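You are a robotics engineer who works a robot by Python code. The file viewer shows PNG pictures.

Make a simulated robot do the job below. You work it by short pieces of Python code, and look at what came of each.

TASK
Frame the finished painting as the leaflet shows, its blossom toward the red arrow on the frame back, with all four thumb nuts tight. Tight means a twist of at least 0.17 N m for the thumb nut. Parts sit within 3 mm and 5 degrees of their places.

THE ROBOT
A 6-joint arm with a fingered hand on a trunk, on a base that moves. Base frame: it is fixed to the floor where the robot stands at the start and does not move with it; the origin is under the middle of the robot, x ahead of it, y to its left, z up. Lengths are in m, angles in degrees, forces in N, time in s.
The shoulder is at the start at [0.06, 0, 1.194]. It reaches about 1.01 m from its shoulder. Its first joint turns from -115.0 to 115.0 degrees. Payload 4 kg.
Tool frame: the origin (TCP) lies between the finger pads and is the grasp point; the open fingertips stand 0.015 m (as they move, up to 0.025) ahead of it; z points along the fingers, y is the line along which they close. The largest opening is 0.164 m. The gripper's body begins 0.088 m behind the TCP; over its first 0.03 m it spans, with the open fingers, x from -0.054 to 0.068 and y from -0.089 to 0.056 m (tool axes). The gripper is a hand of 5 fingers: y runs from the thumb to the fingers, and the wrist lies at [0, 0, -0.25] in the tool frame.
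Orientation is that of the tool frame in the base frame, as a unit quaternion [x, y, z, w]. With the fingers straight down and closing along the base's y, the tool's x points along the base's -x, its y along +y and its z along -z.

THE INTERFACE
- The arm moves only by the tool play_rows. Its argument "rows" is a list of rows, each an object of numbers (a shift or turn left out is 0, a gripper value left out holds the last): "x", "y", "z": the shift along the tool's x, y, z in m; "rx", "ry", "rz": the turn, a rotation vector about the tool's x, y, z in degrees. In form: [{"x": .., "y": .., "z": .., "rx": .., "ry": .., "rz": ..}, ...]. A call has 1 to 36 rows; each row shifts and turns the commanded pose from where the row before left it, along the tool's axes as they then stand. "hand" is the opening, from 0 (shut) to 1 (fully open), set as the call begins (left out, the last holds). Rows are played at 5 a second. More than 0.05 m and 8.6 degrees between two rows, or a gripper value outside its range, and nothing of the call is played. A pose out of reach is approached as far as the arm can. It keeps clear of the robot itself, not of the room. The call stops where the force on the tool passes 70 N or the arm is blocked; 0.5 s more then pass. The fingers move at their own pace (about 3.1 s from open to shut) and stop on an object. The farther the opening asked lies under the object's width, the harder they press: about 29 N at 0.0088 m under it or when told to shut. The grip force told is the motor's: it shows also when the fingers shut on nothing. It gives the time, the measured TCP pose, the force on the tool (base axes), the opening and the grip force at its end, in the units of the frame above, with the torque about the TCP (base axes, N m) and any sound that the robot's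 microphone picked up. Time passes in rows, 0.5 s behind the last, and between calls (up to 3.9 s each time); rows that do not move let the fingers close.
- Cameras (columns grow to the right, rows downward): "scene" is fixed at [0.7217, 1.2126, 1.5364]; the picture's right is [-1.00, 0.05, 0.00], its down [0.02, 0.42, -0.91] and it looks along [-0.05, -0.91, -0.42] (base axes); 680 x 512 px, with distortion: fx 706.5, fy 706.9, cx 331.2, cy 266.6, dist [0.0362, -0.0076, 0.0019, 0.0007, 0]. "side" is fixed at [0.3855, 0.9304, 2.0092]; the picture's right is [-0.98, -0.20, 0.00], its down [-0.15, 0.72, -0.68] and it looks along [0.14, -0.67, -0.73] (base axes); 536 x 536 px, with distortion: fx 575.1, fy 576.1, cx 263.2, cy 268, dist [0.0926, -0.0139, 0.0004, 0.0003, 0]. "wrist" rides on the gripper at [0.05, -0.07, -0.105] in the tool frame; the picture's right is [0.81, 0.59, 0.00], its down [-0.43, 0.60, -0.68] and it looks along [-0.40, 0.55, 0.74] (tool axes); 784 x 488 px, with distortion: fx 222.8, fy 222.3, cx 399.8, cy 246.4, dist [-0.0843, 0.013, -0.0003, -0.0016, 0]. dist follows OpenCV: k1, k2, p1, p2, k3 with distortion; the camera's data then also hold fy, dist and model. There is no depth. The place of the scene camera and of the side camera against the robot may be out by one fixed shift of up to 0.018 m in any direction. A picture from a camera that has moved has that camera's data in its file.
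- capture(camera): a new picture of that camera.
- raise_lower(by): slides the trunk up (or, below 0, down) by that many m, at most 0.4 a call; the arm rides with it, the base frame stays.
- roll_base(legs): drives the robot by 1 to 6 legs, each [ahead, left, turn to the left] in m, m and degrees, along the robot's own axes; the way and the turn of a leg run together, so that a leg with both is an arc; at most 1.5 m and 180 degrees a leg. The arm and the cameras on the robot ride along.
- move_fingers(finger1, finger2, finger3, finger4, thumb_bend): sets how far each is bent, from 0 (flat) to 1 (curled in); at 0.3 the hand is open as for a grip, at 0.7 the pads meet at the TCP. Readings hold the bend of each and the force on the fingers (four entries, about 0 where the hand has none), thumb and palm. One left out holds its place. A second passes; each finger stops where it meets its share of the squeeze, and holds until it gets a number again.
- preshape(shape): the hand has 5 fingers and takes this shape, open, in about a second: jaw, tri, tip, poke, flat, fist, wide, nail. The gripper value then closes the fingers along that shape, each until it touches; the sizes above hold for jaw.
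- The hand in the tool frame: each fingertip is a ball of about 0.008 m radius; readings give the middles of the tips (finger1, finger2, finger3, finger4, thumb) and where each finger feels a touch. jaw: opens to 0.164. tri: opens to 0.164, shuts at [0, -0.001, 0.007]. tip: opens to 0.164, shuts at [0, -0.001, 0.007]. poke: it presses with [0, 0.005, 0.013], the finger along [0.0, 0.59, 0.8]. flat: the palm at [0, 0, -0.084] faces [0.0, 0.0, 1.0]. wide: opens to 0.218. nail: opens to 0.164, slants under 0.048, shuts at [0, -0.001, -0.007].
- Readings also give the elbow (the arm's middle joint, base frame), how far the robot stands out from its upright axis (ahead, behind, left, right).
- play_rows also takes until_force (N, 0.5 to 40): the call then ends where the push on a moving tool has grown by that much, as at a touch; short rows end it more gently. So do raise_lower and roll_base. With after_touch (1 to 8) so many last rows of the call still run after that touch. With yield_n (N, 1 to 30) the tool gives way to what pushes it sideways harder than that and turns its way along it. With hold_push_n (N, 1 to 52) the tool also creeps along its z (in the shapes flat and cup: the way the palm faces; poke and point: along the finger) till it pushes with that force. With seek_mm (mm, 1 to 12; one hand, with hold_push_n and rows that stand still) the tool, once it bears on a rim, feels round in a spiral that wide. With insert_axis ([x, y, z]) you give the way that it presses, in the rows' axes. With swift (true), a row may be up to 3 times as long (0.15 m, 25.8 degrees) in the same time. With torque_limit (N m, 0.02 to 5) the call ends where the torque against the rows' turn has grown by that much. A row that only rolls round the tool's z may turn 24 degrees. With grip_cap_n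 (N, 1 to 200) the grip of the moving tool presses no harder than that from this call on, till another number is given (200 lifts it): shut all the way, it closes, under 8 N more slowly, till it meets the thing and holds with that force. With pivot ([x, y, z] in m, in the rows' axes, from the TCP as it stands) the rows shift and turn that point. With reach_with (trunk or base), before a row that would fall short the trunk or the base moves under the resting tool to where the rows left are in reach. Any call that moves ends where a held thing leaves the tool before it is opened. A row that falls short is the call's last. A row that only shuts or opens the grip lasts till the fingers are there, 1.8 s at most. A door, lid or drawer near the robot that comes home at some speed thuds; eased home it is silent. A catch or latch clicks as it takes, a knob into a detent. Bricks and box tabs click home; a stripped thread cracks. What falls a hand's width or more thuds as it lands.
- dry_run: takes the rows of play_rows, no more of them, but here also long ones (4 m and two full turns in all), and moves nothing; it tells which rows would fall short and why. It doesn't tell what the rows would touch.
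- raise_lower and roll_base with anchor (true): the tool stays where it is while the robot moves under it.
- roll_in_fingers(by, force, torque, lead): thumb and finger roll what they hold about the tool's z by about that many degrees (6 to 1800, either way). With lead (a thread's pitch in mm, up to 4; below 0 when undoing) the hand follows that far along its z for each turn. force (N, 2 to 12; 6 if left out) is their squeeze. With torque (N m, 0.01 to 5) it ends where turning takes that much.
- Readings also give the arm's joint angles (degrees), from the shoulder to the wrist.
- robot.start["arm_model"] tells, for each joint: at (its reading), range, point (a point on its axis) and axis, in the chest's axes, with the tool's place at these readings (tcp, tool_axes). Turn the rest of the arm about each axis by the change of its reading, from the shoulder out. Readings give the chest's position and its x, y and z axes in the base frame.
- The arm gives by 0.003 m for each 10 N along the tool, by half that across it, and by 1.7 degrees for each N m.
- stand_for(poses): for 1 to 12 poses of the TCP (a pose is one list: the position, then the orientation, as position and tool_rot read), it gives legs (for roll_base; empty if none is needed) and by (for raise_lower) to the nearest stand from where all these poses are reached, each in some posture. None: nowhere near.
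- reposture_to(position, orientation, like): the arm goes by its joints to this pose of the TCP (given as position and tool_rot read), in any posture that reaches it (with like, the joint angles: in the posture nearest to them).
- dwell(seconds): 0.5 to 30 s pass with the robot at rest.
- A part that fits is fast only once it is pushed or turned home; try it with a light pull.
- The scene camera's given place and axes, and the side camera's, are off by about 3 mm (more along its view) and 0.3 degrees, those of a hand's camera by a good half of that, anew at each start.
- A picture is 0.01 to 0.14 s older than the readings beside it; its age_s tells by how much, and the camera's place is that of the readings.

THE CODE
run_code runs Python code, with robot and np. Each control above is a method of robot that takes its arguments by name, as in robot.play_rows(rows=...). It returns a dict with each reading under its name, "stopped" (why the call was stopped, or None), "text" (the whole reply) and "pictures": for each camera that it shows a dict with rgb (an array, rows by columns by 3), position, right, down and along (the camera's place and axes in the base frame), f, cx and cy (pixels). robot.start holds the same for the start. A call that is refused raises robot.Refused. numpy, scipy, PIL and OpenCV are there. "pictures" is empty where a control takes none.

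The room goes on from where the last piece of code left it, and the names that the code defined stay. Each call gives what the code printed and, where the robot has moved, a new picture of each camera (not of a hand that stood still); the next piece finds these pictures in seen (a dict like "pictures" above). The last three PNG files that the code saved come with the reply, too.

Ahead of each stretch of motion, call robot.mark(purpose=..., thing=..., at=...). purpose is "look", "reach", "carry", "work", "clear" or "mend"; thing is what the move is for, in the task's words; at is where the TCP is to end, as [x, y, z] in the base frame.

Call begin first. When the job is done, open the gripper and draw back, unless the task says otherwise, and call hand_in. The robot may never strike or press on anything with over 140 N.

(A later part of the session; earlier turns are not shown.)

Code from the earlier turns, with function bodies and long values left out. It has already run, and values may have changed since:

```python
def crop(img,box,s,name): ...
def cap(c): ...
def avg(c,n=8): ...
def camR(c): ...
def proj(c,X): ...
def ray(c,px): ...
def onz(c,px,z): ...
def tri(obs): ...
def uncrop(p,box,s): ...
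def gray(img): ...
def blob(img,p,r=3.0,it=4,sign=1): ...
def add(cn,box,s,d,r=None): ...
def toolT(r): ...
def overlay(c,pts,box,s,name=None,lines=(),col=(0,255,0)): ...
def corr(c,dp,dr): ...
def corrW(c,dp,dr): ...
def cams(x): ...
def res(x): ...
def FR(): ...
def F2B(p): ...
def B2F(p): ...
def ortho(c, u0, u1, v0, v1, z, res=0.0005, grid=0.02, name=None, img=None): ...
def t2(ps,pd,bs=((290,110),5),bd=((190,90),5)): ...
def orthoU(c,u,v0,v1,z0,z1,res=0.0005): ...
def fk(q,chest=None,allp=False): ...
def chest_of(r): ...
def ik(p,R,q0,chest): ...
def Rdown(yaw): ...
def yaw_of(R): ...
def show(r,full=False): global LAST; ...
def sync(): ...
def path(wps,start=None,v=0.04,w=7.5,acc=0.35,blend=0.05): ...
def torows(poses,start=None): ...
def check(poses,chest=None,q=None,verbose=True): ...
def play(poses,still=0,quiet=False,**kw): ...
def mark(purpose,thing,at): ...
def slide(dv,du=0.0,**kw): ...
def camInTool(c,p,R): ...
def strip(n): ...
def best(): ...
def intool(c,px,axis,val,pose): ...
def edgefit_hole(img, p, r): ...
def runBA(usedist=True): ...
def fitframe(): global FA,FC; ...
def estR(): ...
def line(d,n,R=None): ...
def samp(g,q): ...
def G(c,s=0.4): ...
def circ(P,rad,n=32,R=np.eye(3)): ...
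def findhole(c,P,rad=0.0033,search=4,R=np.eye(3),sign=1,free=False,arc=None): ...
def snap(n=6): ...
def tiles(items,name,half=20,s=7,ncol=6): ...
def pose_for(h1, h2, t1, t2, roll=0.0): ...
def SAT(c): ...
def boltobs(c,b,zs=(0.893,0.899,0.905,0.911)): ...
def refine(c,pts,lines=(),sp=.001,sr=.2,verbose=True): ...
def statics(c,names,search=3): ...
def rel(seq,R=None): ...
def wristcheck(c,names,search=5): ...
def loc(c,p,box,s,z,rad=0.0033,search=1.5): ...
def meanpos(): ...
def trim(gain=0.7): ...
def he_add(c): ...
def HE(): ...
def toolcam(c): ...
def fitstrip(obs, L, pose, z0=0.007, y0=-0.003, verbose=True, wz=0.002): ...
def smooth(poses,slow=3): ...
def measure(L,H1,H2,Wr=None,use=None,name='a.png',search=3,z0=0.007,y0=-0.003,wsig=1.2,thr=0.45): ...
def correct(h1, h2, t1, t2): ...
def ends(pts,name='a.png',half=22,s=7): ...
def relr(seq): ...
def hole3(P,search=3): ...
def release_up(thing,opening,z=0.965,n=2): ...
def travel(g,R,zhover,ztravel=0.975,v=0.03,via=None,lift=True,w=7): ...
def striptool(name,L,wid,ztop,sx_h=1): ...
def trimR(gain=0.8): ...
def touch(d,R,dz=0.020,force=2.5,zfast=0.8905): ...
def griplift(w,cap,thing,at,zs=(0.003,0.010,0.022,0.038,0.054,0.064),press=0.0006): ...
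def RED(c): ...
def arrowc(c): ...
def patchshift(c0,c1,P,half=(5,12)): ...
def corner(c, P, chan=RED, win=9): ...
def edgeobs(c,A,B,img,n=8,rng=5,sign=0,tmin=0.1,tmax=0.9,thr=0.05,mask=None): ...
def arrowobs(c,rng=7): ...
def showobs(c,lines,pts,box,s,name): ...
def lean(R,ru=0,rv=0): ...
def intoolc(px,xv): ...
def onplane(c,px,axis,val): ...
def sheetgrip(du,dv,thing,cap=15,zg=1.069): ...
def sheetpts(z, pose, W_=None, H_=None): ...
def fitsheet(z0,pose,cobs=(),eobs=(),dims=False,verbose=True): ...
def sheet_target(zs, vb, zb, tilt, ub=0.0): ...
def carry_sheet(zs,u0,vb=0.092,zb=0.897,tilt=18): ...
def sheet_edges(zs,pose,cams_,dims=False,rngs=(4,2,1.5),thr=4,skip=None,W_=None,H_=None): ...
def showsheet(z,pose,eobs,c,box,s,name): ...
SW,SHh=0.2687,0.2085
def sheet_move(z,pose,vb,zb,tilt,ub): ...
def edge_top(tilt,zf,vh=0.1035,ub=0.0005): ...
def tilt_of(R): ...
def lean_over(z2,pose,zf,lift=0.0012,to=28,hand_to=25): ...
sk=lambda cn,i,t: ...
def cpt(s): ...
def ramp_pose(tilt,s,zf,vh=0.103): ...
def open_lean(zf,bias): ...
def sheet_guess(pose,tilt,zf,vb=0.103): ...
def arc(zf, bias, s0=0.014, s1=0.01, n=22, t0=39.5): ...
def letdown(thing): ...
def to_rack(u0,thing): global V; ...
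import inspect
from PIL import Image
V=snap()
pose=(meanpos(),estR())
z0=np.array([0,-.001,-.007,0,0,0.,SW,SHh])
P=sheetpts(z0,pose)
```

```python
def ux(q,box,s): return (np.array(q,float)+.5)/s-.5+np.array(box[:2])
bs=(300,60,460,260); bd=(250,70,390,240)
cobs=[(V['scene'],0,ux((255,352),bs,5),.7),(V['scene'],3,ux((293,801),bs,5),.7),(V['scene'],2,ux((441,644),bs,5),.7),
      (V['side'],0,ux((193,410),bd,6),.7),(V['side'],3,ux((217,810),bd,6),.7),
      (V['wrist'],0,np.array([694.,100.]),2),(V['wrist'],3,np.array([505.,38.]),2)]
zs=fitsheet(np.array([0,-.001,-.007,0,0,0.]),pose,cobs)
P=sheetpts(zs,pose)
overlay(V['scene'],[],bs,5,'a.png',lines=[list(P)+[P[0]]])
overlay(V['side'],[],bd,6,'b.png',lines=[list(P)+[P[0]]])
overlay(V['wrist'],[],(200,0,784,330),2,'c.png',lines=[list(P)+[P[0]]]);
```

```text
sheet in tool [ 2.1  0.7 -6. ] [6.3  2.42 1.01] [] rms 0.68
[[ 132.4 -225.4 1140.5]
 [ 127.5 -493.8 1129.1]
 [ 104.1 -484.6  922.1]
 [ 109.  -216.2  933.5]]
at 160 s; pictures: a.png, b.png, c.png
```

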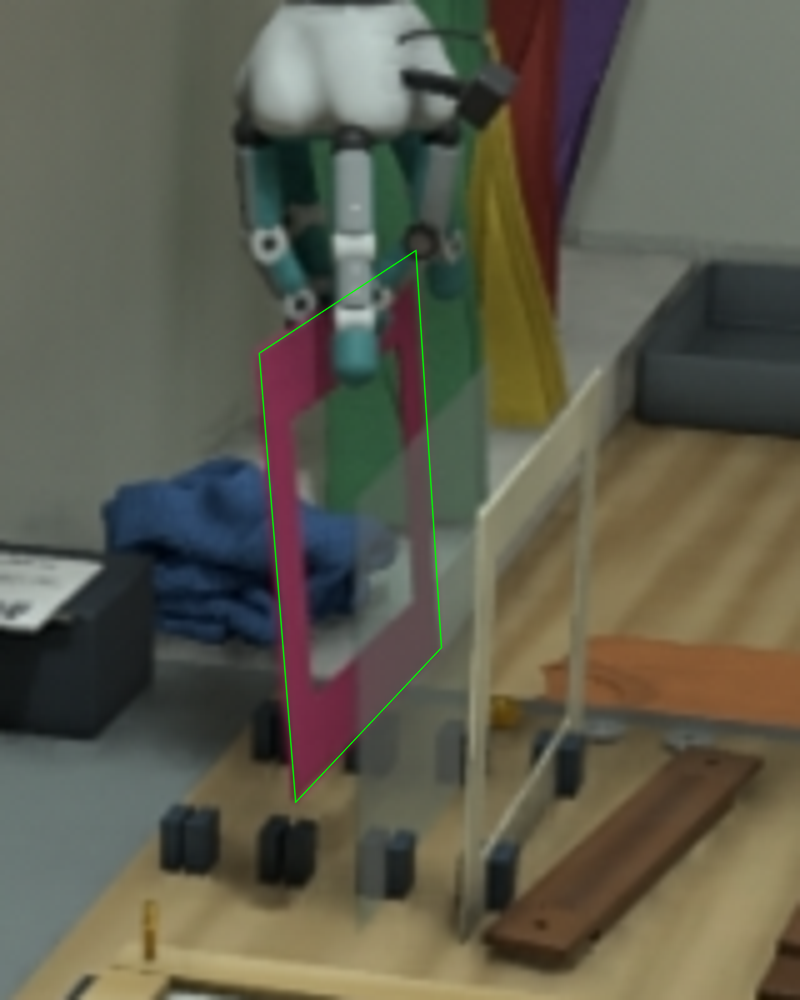

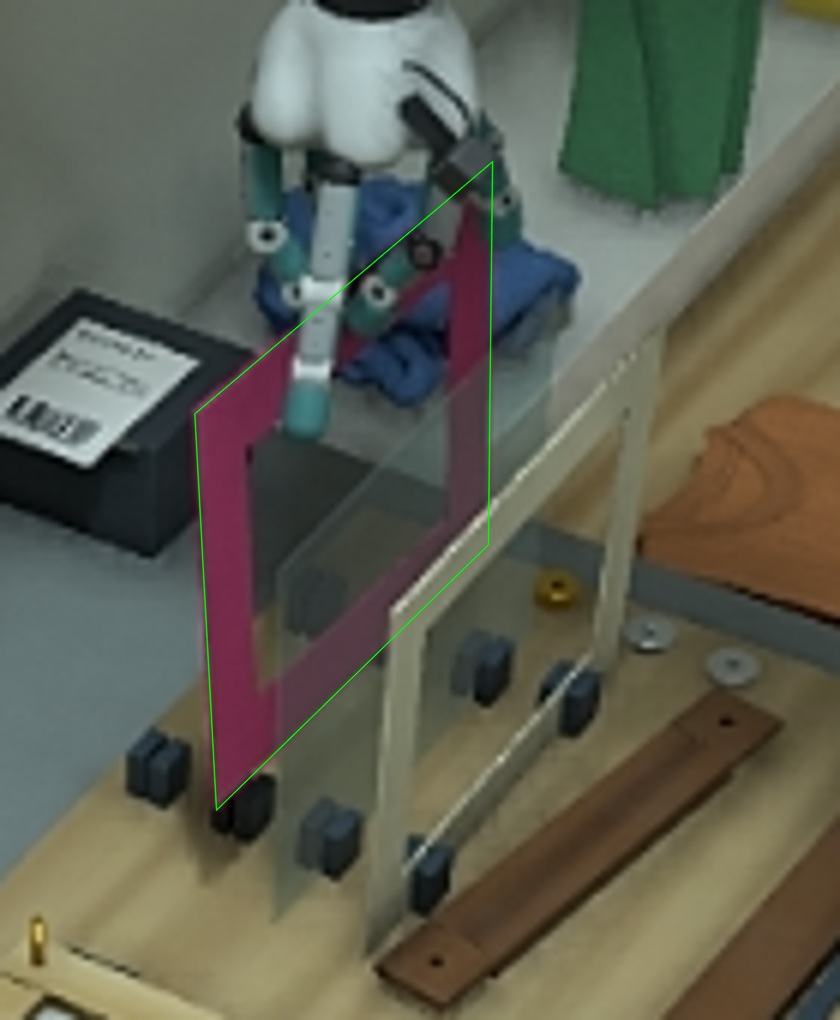

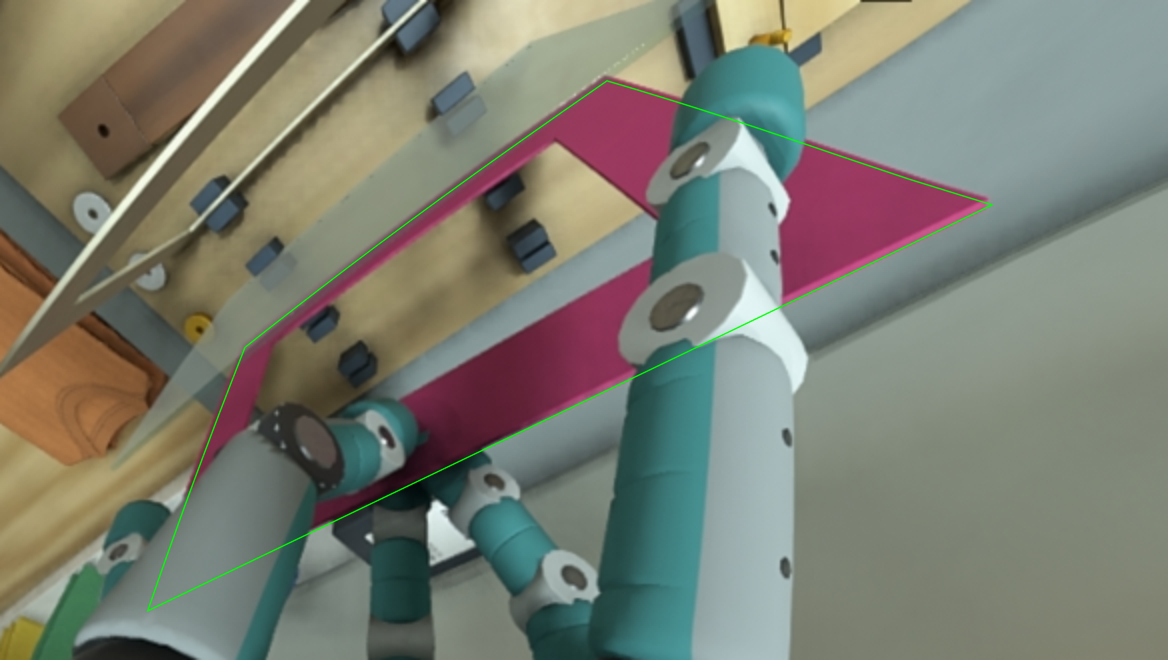

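```python
def rackclear(zs,ps,us):
    cl=9; 
    for k,p in enumerate(ps):
        P=sheetpts(zs,p); pts=np.concatenate([np.linspace(P[i],P[(i+1)%4],25) for i in range(4)])
        for a in B2F(pts):
            for u in us:
                uu=u+0.007*(a[2]-0.87)/0.2*(1 if u==0.08 else 0)
                d=np.linalg.norm([a[0]-uu,max(a[1]+0.229,0),max(a[2]-1.076,0)])
                if d<cl: cl=d; at=(k,a.round(3))
    print('rack clearance',round(cl,4),at); return cl
trim(); ps=carry_sheet(zs,0.136)
cl=rackclear(zs,ps,[0.08,0.03])
if cl>0.015:
    play(ps,still=1); trim(); trimR()
    V=snap(); pose=(meanpos(),estR()); z2,eobs=sheet_edges(zs,pose,[('scene',V['scene'],.25),('side',V['side'],.25)])
    showsheet(z2,pose,eobs,V['scene'],(270,170,490,350),5,'a.png'); showsheet(z2,pose,eobs,V['side'],(190,170,380,360),5,'b.png')
```

```text
lowest on the way 0.9307
ik: maxerr 0.000 min [ 10.  26.   0.  70.  -3.  42. -21.] max [ 42.  48.   0. 109.  18.  62.  87.] step [3. 1. 0. 3. 3. 1. 8.] n 33
rack clearance 0.0233 (0, array([ 0.105, -0.48 ,  0.923]))
t 167.3 stop None | F-frame [  -3.6   30.1 1089. ] yaw -88.43 z [-0.0424  0.2025 -0.9784] | err [-1.2  0.7 -0.6] [ 0.04 -0.01  0.4 ] 
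   f [-0.6 -0.  -0.3] tq [ 0.019  0.007 -0.02 ] w 0.0 g 15.4 ff [0.0, 11.1, 15.1, 0.1, 16.1, 0.0] q [10.3, 30.5, 0.0, 109.0, 18.0, 42.1, 84.9]
   > touch: [-, [0.0045, 0.0024, 0.0072], [-0.003, 0.0009, 0.0091], -, [0.0006, -0.0022, 0.008]]
   > joints allow a turn about the tool's z of: [80.0, -250.0]
sheet in tool [-1.5 -2.3 -6.3] [7.9  2.84 2.02] [] rms 2.16
[[ 129.4   28.8 1096.6]
 [-139.3   32.2 1095.9]
 [-137.9  102.2  899.5]
 [ 130.8   98.8  900.2]]
at 167 s; pictures: scene, wrist, side, a.png, b.png
```

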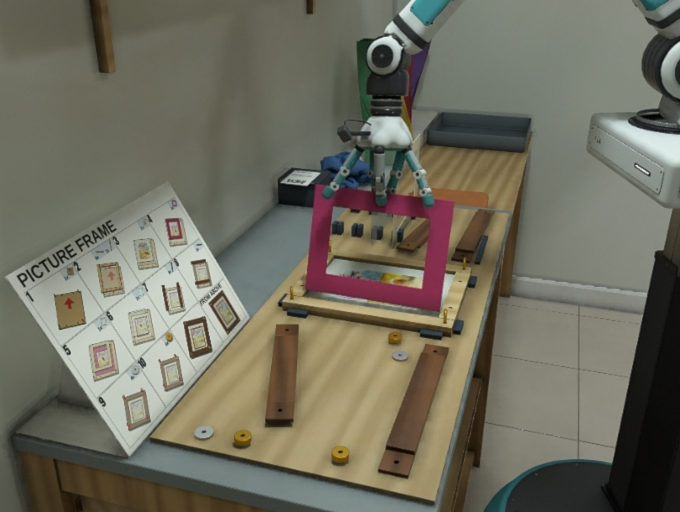

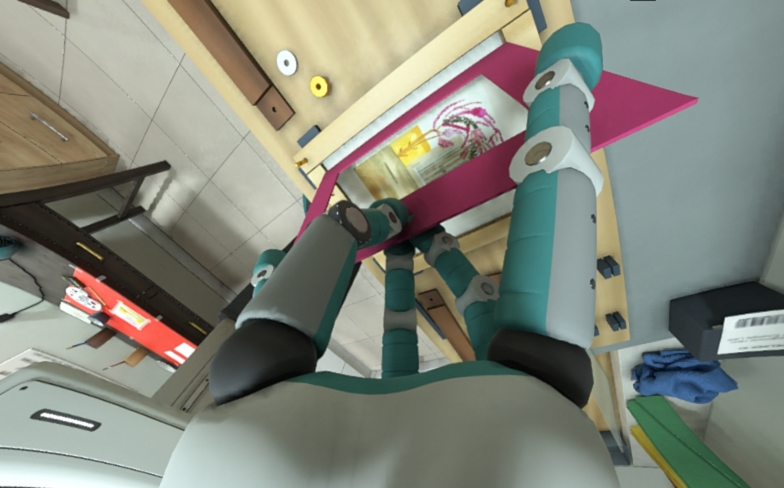

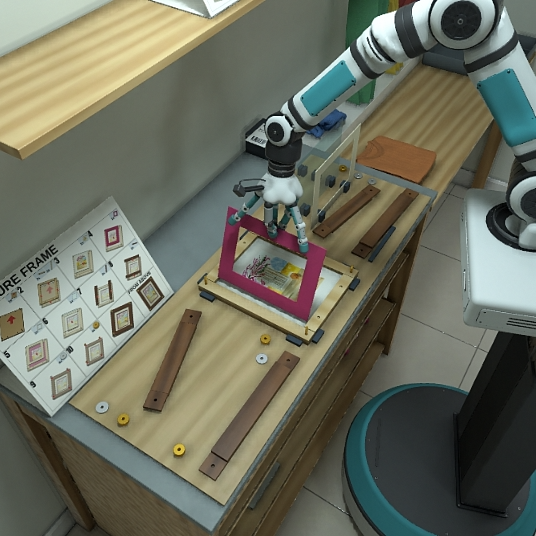

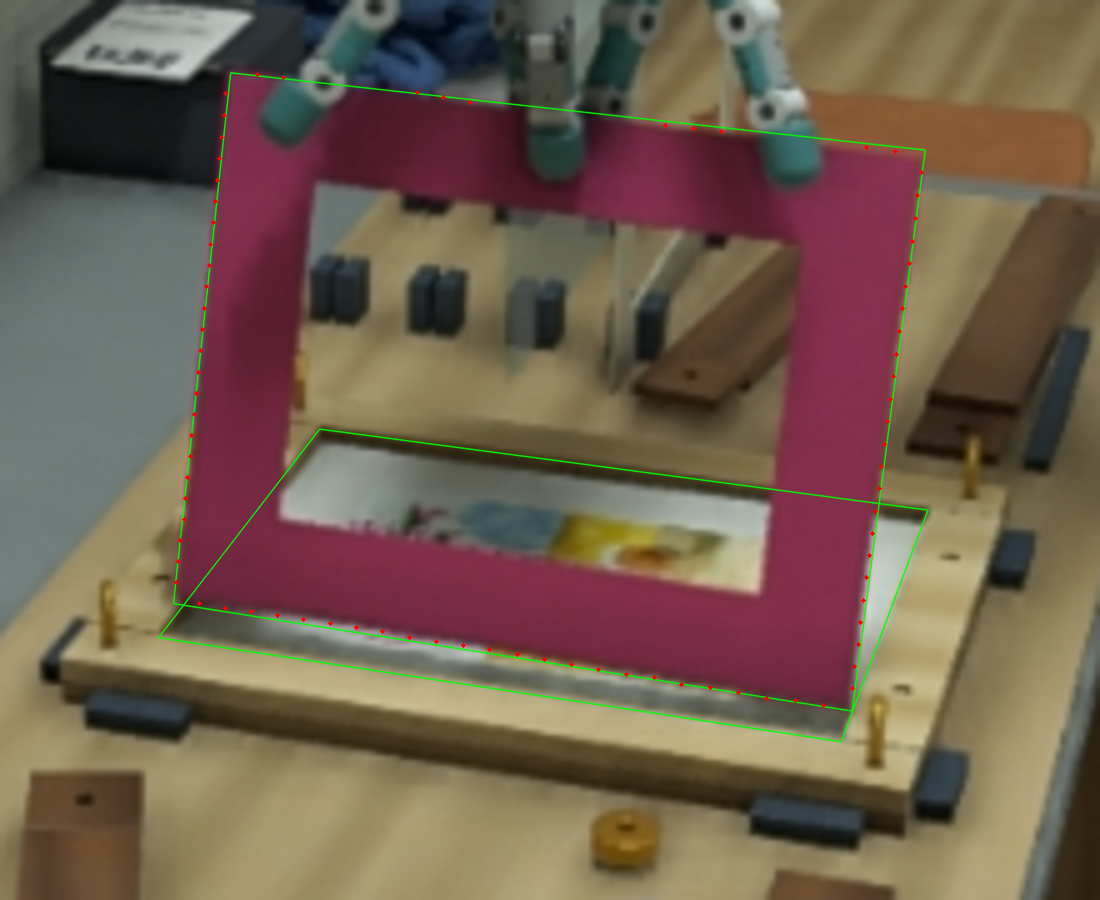

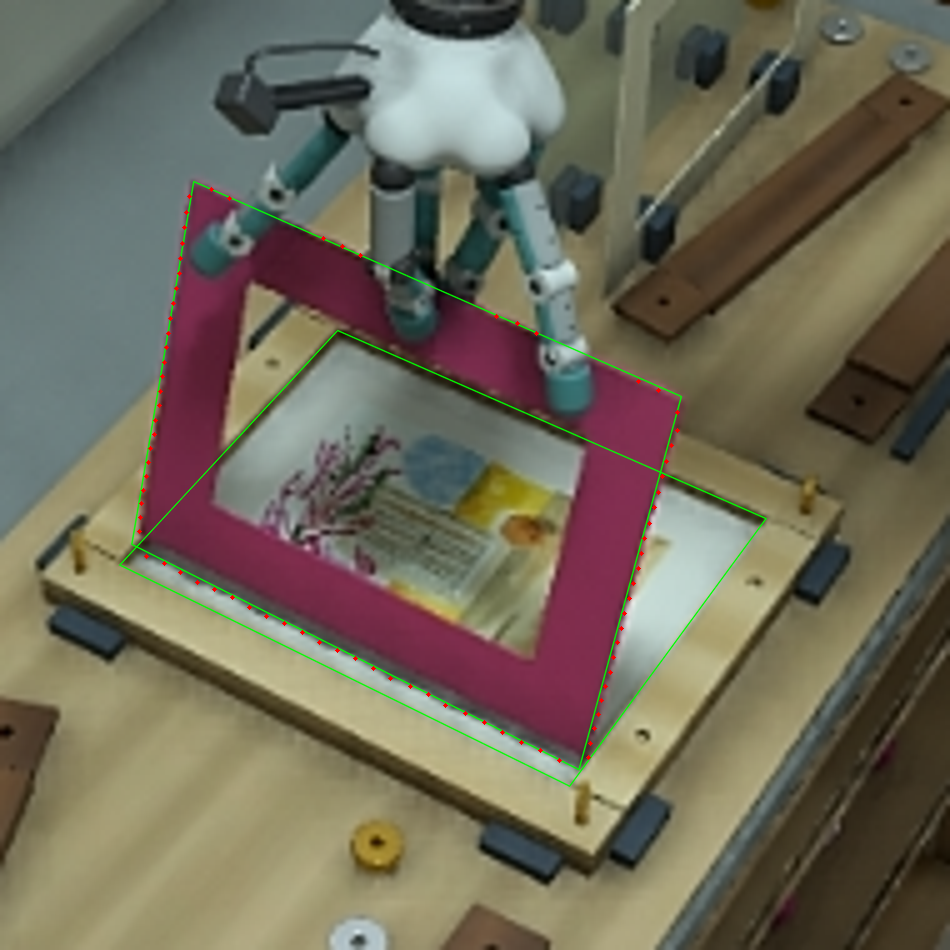

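```python
z3,eobs=sheet_edges(z2,pose,[('scene',V['scene'],.25),('side',V['side'],.25)],dims=True,rngs=(3,2,1.5))
showsheet(z3,pose,eobs,V['scene'],(290,170,470,330),6,'a.png'); showsheet(z3,pose,eobs,V['side'],(205,195,345,335),7,'b.png')
P=sheetpts(z3,pose,*z3[6:8])
overlay(V['wrist'],[],(250,0,720,280),2.5,'c.png',lines=[list(P)+[P[0]]]);
```

```text
sheet in tool [-2.3 -1.4 -5.1] [8.77 3.22 1.06] [0.2668 0.2065] rms 2.06
[[ 127.5   30.  1096.6]
 [-139.2   29.7 1093.1]
 [-136.7  102.   899.7]
 [ 130.   102.4  903.3]]
at 167 s; pictures: a.png, b.png, c.png
```

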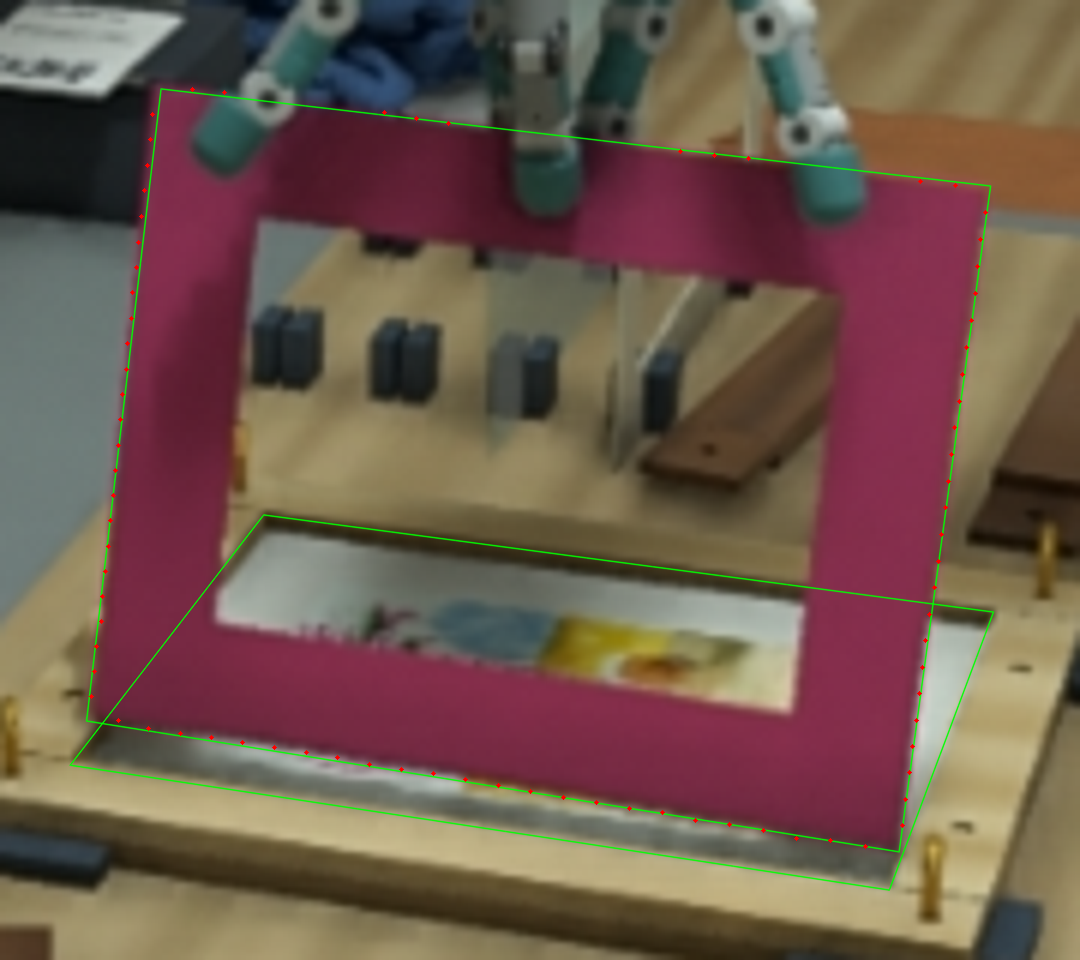

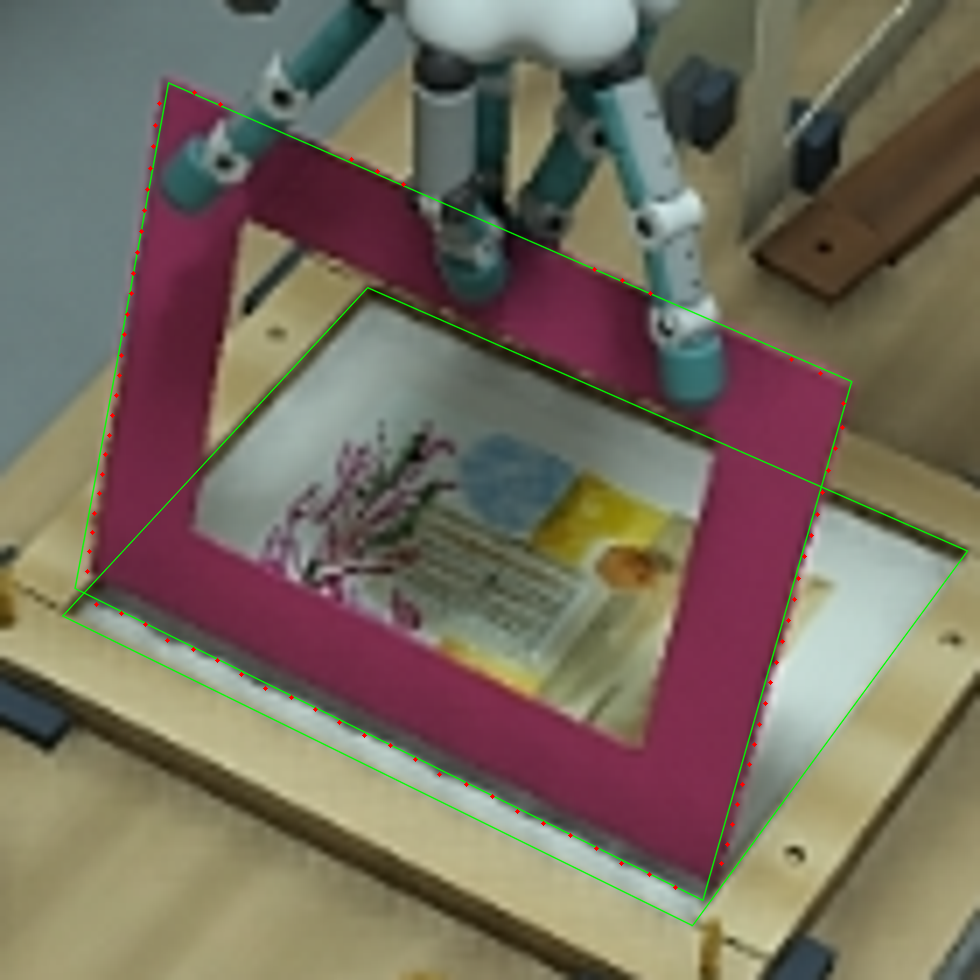

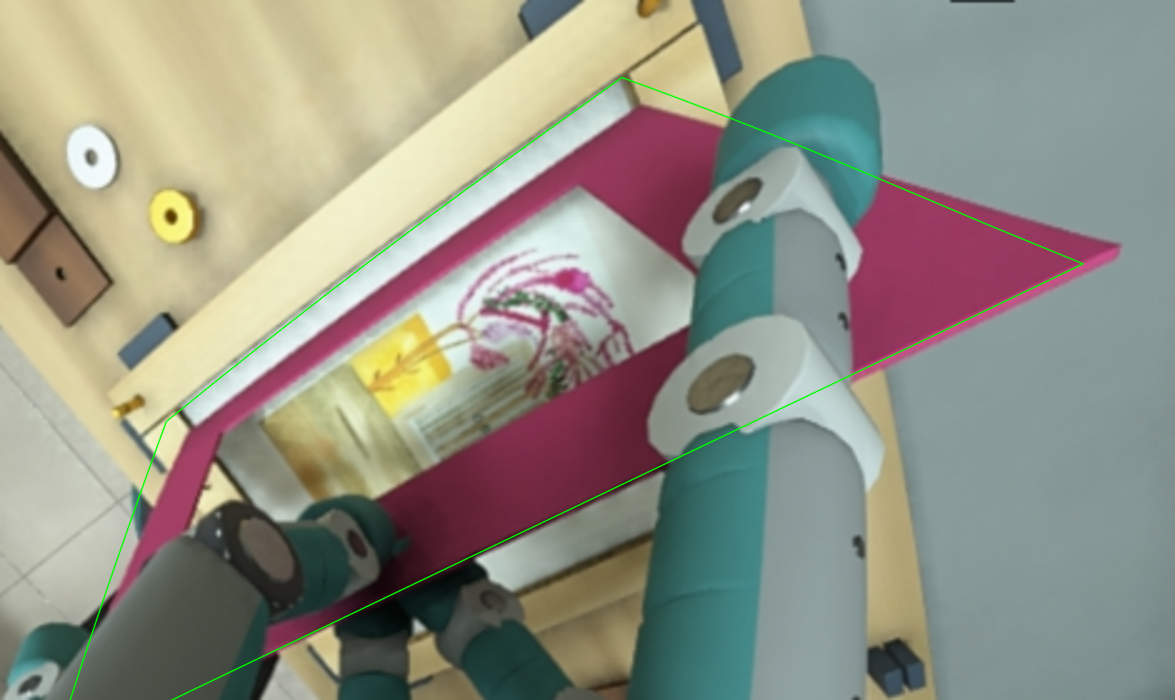

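```python
def chan_mag(rgb): 
    f=rgb.astype(np.float32); return np.ascontiguousarray(f[...,0]-f[...,1]*1.0)
def handmask(c):
    # finger pixels in the wrist picture are skipped by t-ranges instead
    return None
def sheet_edges2(zs,pose,cams_,chan=None,dims=False,rngs=(3,2,1.5),thr=4,skip=None,wr=2.0):
    z=np.concatenate([zs[:6],zs[6:8] if len(zs)>6 else [SW,SHh]])
    for rng in rngs:
        P=sheetpts(z,pose,*z[6:8]); eobs=[]
        for cn,c,sg in cams_:
            img=chan(c['rgb']) if chan else np.ascontiguousarray(c['rgb'].astype(np.float32))
            for i in range(4):
                for t in np.linspace(0.04,0.96,24):
                    if i==0 and 0.08<t<0.92 and cn!='wrist' and (abs(t-.5)<0.12 or abs(abs(t-.5)-0.33)<0.08): continue
                    if cn=='wrist':
                        X_=P[i]+(P[(i+1)%4]-P[i])*t; q=proj(c,X_)
                        if 500<q[0]<612 and i!=2: continue
                        if i==0 and q[0]<455: continue
                        if i==1 and (q[1]>205): continue
                    if skip and skip(cn,i,t): continue
                    o=edgeobs(c,P[i],P[(i+1)%4],img,n=1,rng=rng*(wr if cn=='wrist' else 1),tmin=t,tmax=t,thr=thr)
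                    if o: eobs.append((c,i,t,o[0][1],o[0][2],sg))
        zz=fitsheet(z,pose,(),eobs,dims=dims,verbose=rng==rngs[-1]); z[:len(zz)]=zz
    return z,eobs
def show3(z,pose,eobs,V):
    showsheet(z,pose,eobs,V['scene'],(290,170,470,330),6,'a.png'); showsheet(z,pose,eobs,V['side'],(205,195,345,335),7,'b.png')
    showsheet(z,pose,eobs,V['wrist'],(250,0,720,280),2.5,'c.png')
z3,eobs=sheet_edges2(zs,pose,[('scene',V['scene'],.3),('side',V['side'],.3)],chan_mag,dims=True)
z2,eobs=sheet_edges2(zs,pose,[('scene',V['scene'],.3),('side',V['side'],.3),('wrist',V['wrist'],1.0)],chan_mag)
show3(z2,pose,eobs,V)
```

```text
sheet in tool [-0.9 -0.6 -5.1] [5.14 3.48 1.1 ] [0.2683 0.2079] rms 0.6
[[ 129.8   29.3 1097.2]
 [-138.5   28.9 1092.2]
 [-134.8   89.4  893.3]
 [ 133.4   89.7  898.3]]
sheet in tool [-1.  -1.7 -5.9] [4.93 3.47 1.24] [] rms 0.71
[[ 129.9   29.9 1098.1]
 [-138.8   30.2 1093.3]
 [-135.2   90.   893.6]
 [ 133.5   89.7  898.4]]
at 167 s; pictures: a.png, b.png, c.png
```

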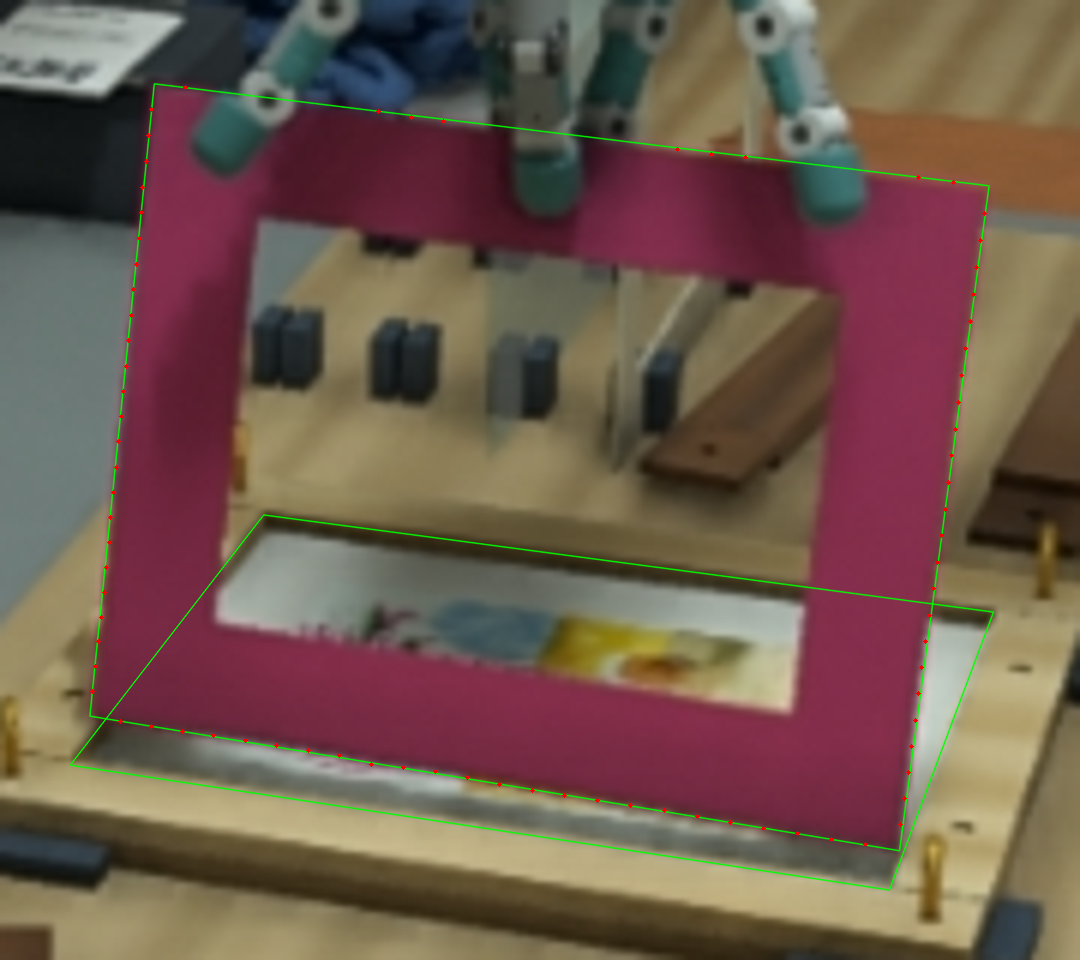

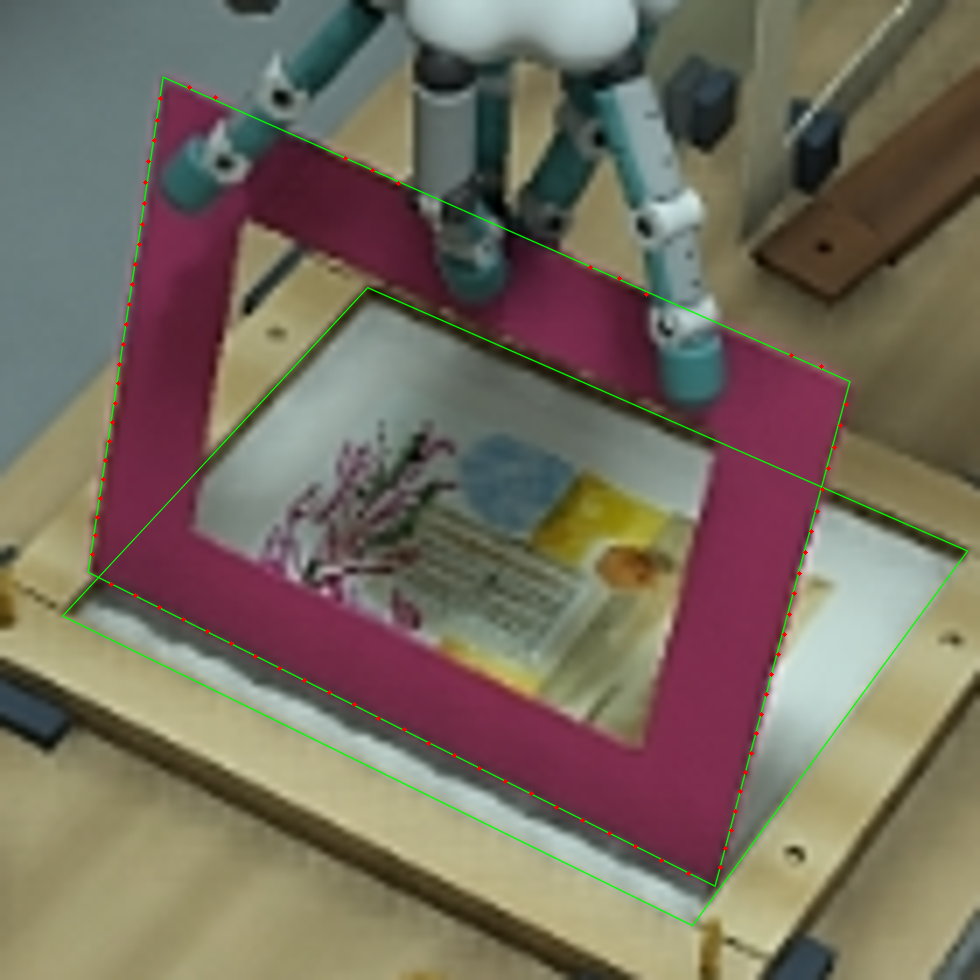

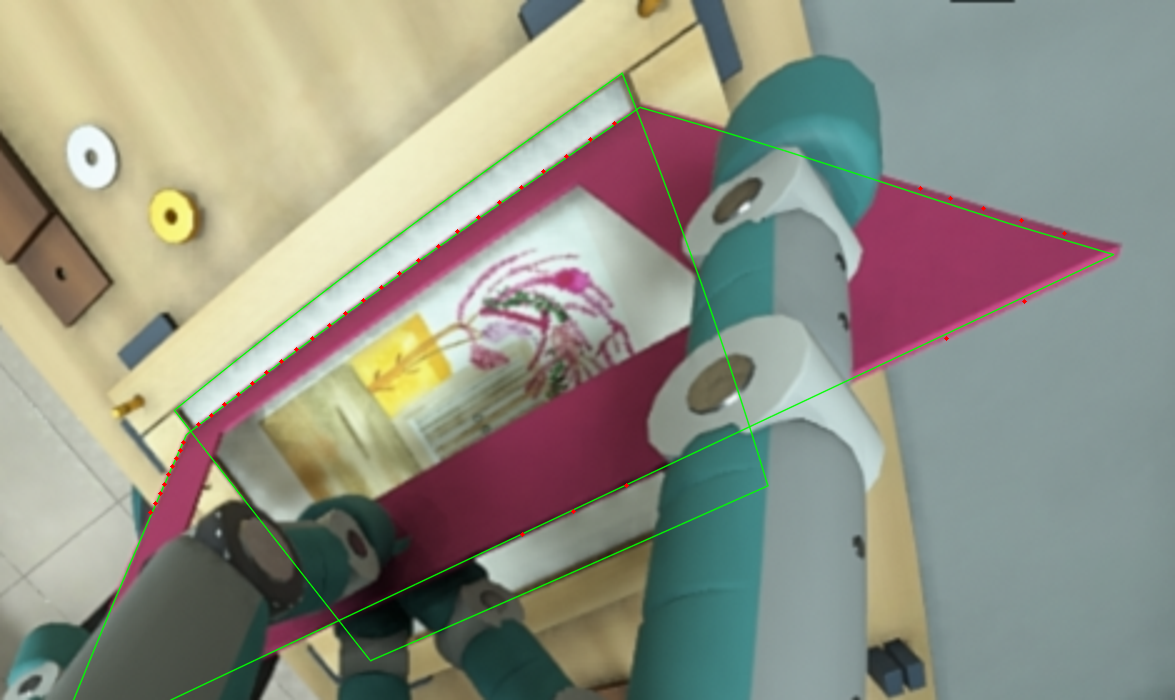

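```python
p,R=sheet_move(z2,pose,0.094,0.8905,17,0.0004); play(path([(p,R)],v=0.004,w=0.8,acc=0.6),still=1)
V=snap(); pose=(meanpos(),estR())
z2,eobs=sheet_edges2(z2,pose,[('scene',V['scene'],.3),('side',V['side'],.3),('wrist',V['wrist'],1.0)],chan_mag)
z3,_=sheet_edges2(z2,pose,[('scene',V['scene'],.3),('side',V['side'],.3)],chan_mag,dims=True)
show3(z2,pose,eobs,V)
```

```text
t 168.3 stop None | F-frame [   2.    32.6 1085.9] yaw -88.50 z [-0.0529  0.2043 -0.9775] | err [0.5 0.  2.1] [-0.21 -0.39  0.08] 
   f [0.8 0.4 0.3] tq [-0.002 -0.022 -0.01 ] w 0.0 g 15.0 ff [0.0, 10.8, 15.0, 0.0, 16.1, 0.0] q [10.3, 32.0, 0.0, 107.3, 18.3, 42.9, 84.9]
   > touch: [-, [0.0033, 0.0018, 0.0068], [-0.003, 0.0018, 0.0088], -, [0.0004, -0.0028, 0.0083]]
   > joints allow a turn about the tool's z of: [80.0, -250.0]
sheet in tool [-0.8 -1.  -4.9] [5.14 3.5  1.19] [] rms 0.67
[[ 135.7   32.  1091.9]
 [-133.    32.2 1089.8]
 [-131.4   93.4  890.5]
 [ 137.3   93.3  892.7]]
sheet in tool [-1.  -0.7 -4.6] [5.35 3.53 1.09] [0.2682 0.2081] rms 0.61
[[ 135.3   32.  1091.7]
 [-132.9   31.8 1089.4]
 [-131.3   93.7  890.7]
 [ 137.    93.9  893. ]]
at 168 s; pictures: scene, wrist, side, a.png, b.png, c.png
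```

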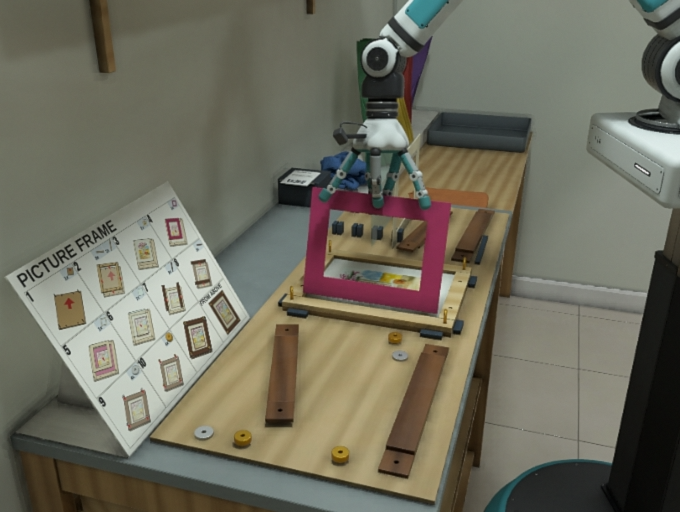

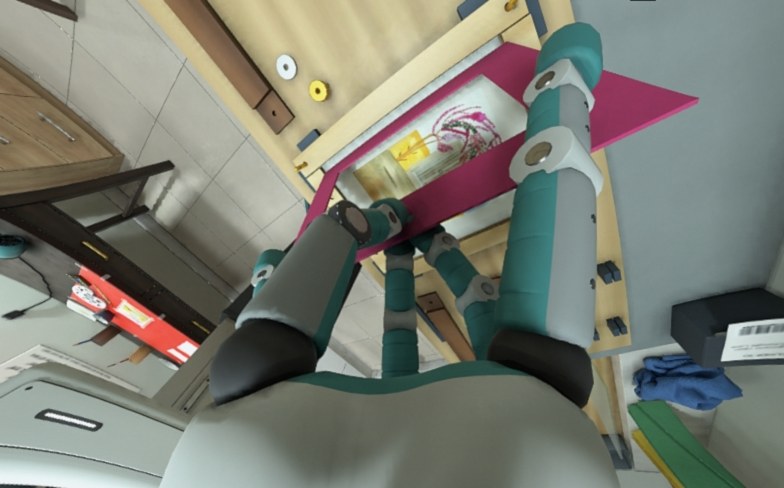

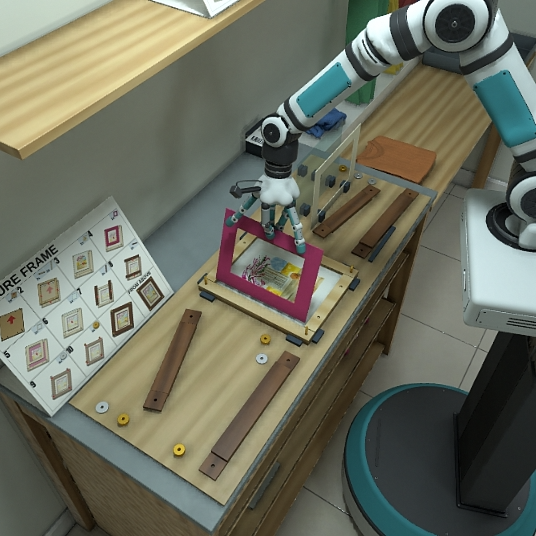

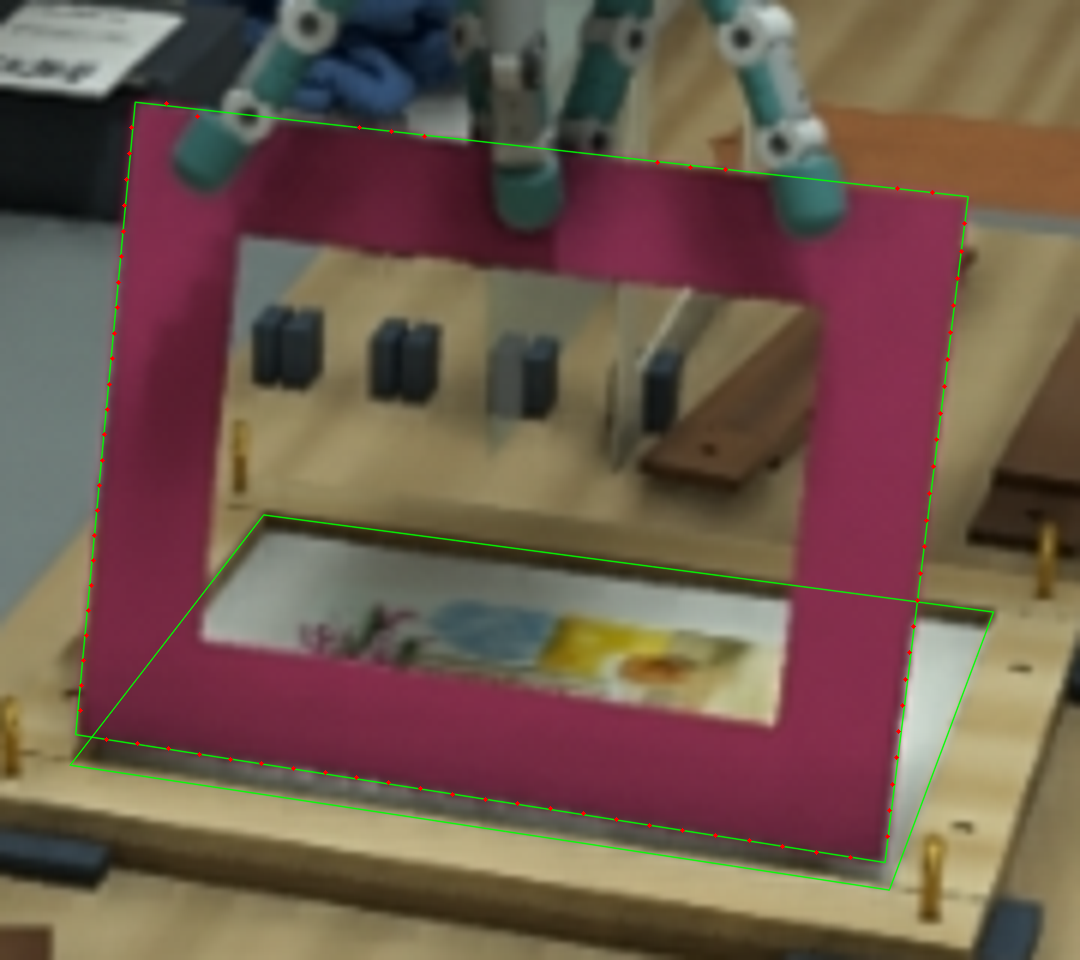

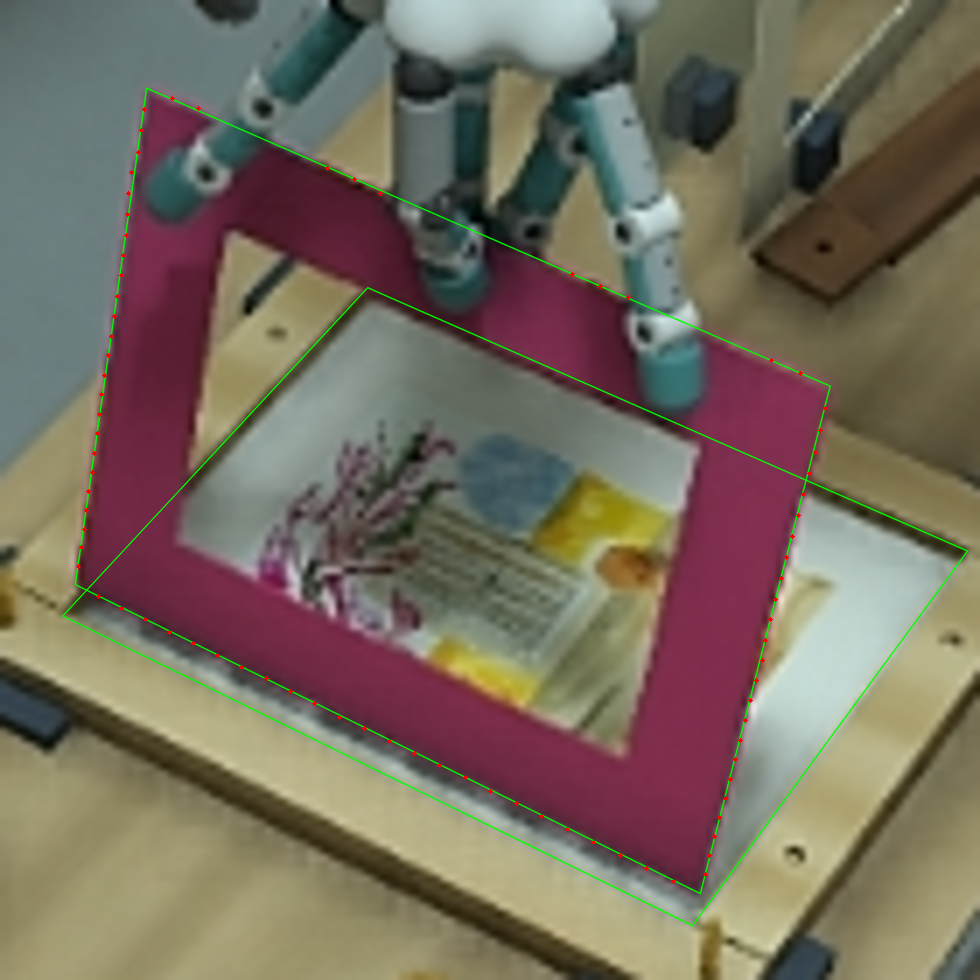

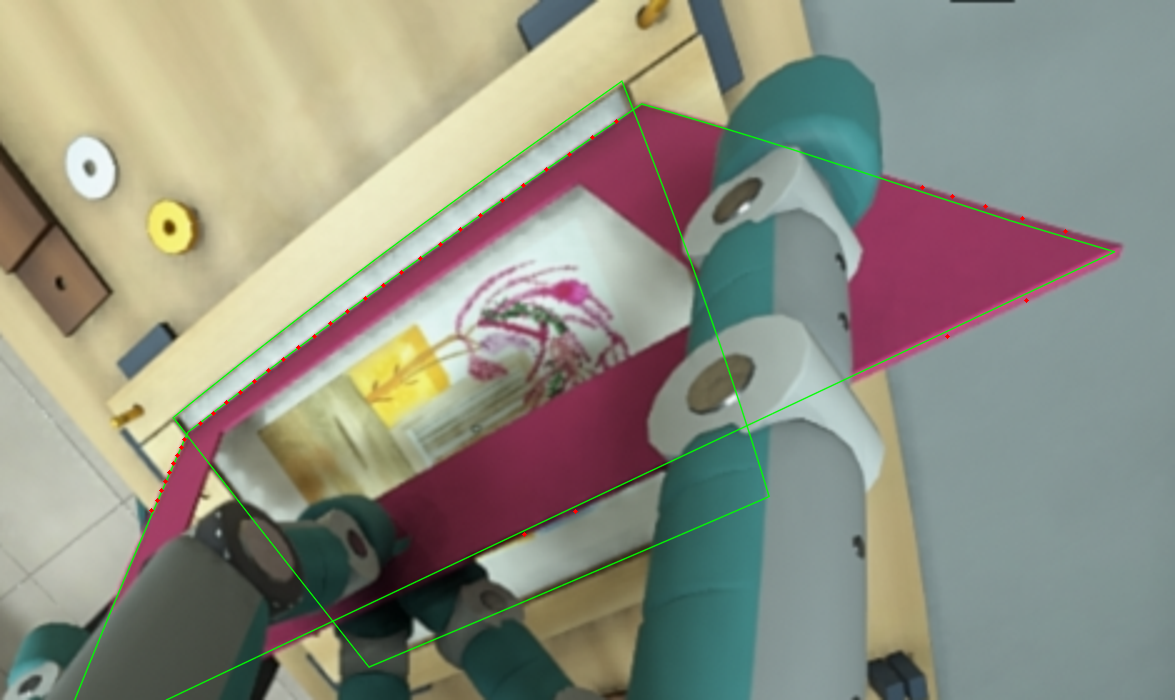

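```python
du=-2.5
play(rel([(du*0.7,0.4,-0.3),(du,1,-1),(du,3,-3.5),(du,6,-6),(du,9,-7.5),(du,11,-8.3)]),until_force=3)
V=snap(); pose=(meanpos(),estR())
sk2=lambda cn,i,t: cn!='wrist' and sk(cn,i,t)
z2,eobs=sheet_edges2(z2,pose,[('scene',V['scene'],.3),('side',V['side'],.3),('wrist',V['wrist'],1.0)],chan_mag,skip=sk2)
show3(z2,pose,eobs,V)
```

```text
t 170.0 stop None | F-frame [  -3.3   41.8 1076.7] yaw -88.50 z [-0.0529  0.2043 -0.9775] | err [-2.3 -1.8  1.2] [-0.21 -0.39  0.08] 
   f [ 0.6  0.1 -0.5] tq [-0.025 -0.02  -0.01 ] w 0.0 g 15.6 ff [0.0, 10.0, 15.3, 0.1, 16.1, 0.0] q [9.0, 32.8, 0.0, 107.6, 18.8, 41.6, 85.6]
   > touch: [-, [0.0045, 0.0029, 0.0065], [-0.003, 0.0011, 0.0086], -, [0.0, -0.0028, 0.0079]]
   > joints allow a turn about the tool's z of: [80.0, -250.0]
sheet in tool [ 0.4 -1.5 -4.9] [4.88 3.24 1.21] [] rms 0.55
[[ 132.4   42.9 1082.5]
 [-136.3   42.9 1081.5]
 [-135.7  103.2  882. ]
 [ 133.   103.2  882.9]]
at 170 s; pictures: scene, wrist, side, a.png, b.png, c.png
```

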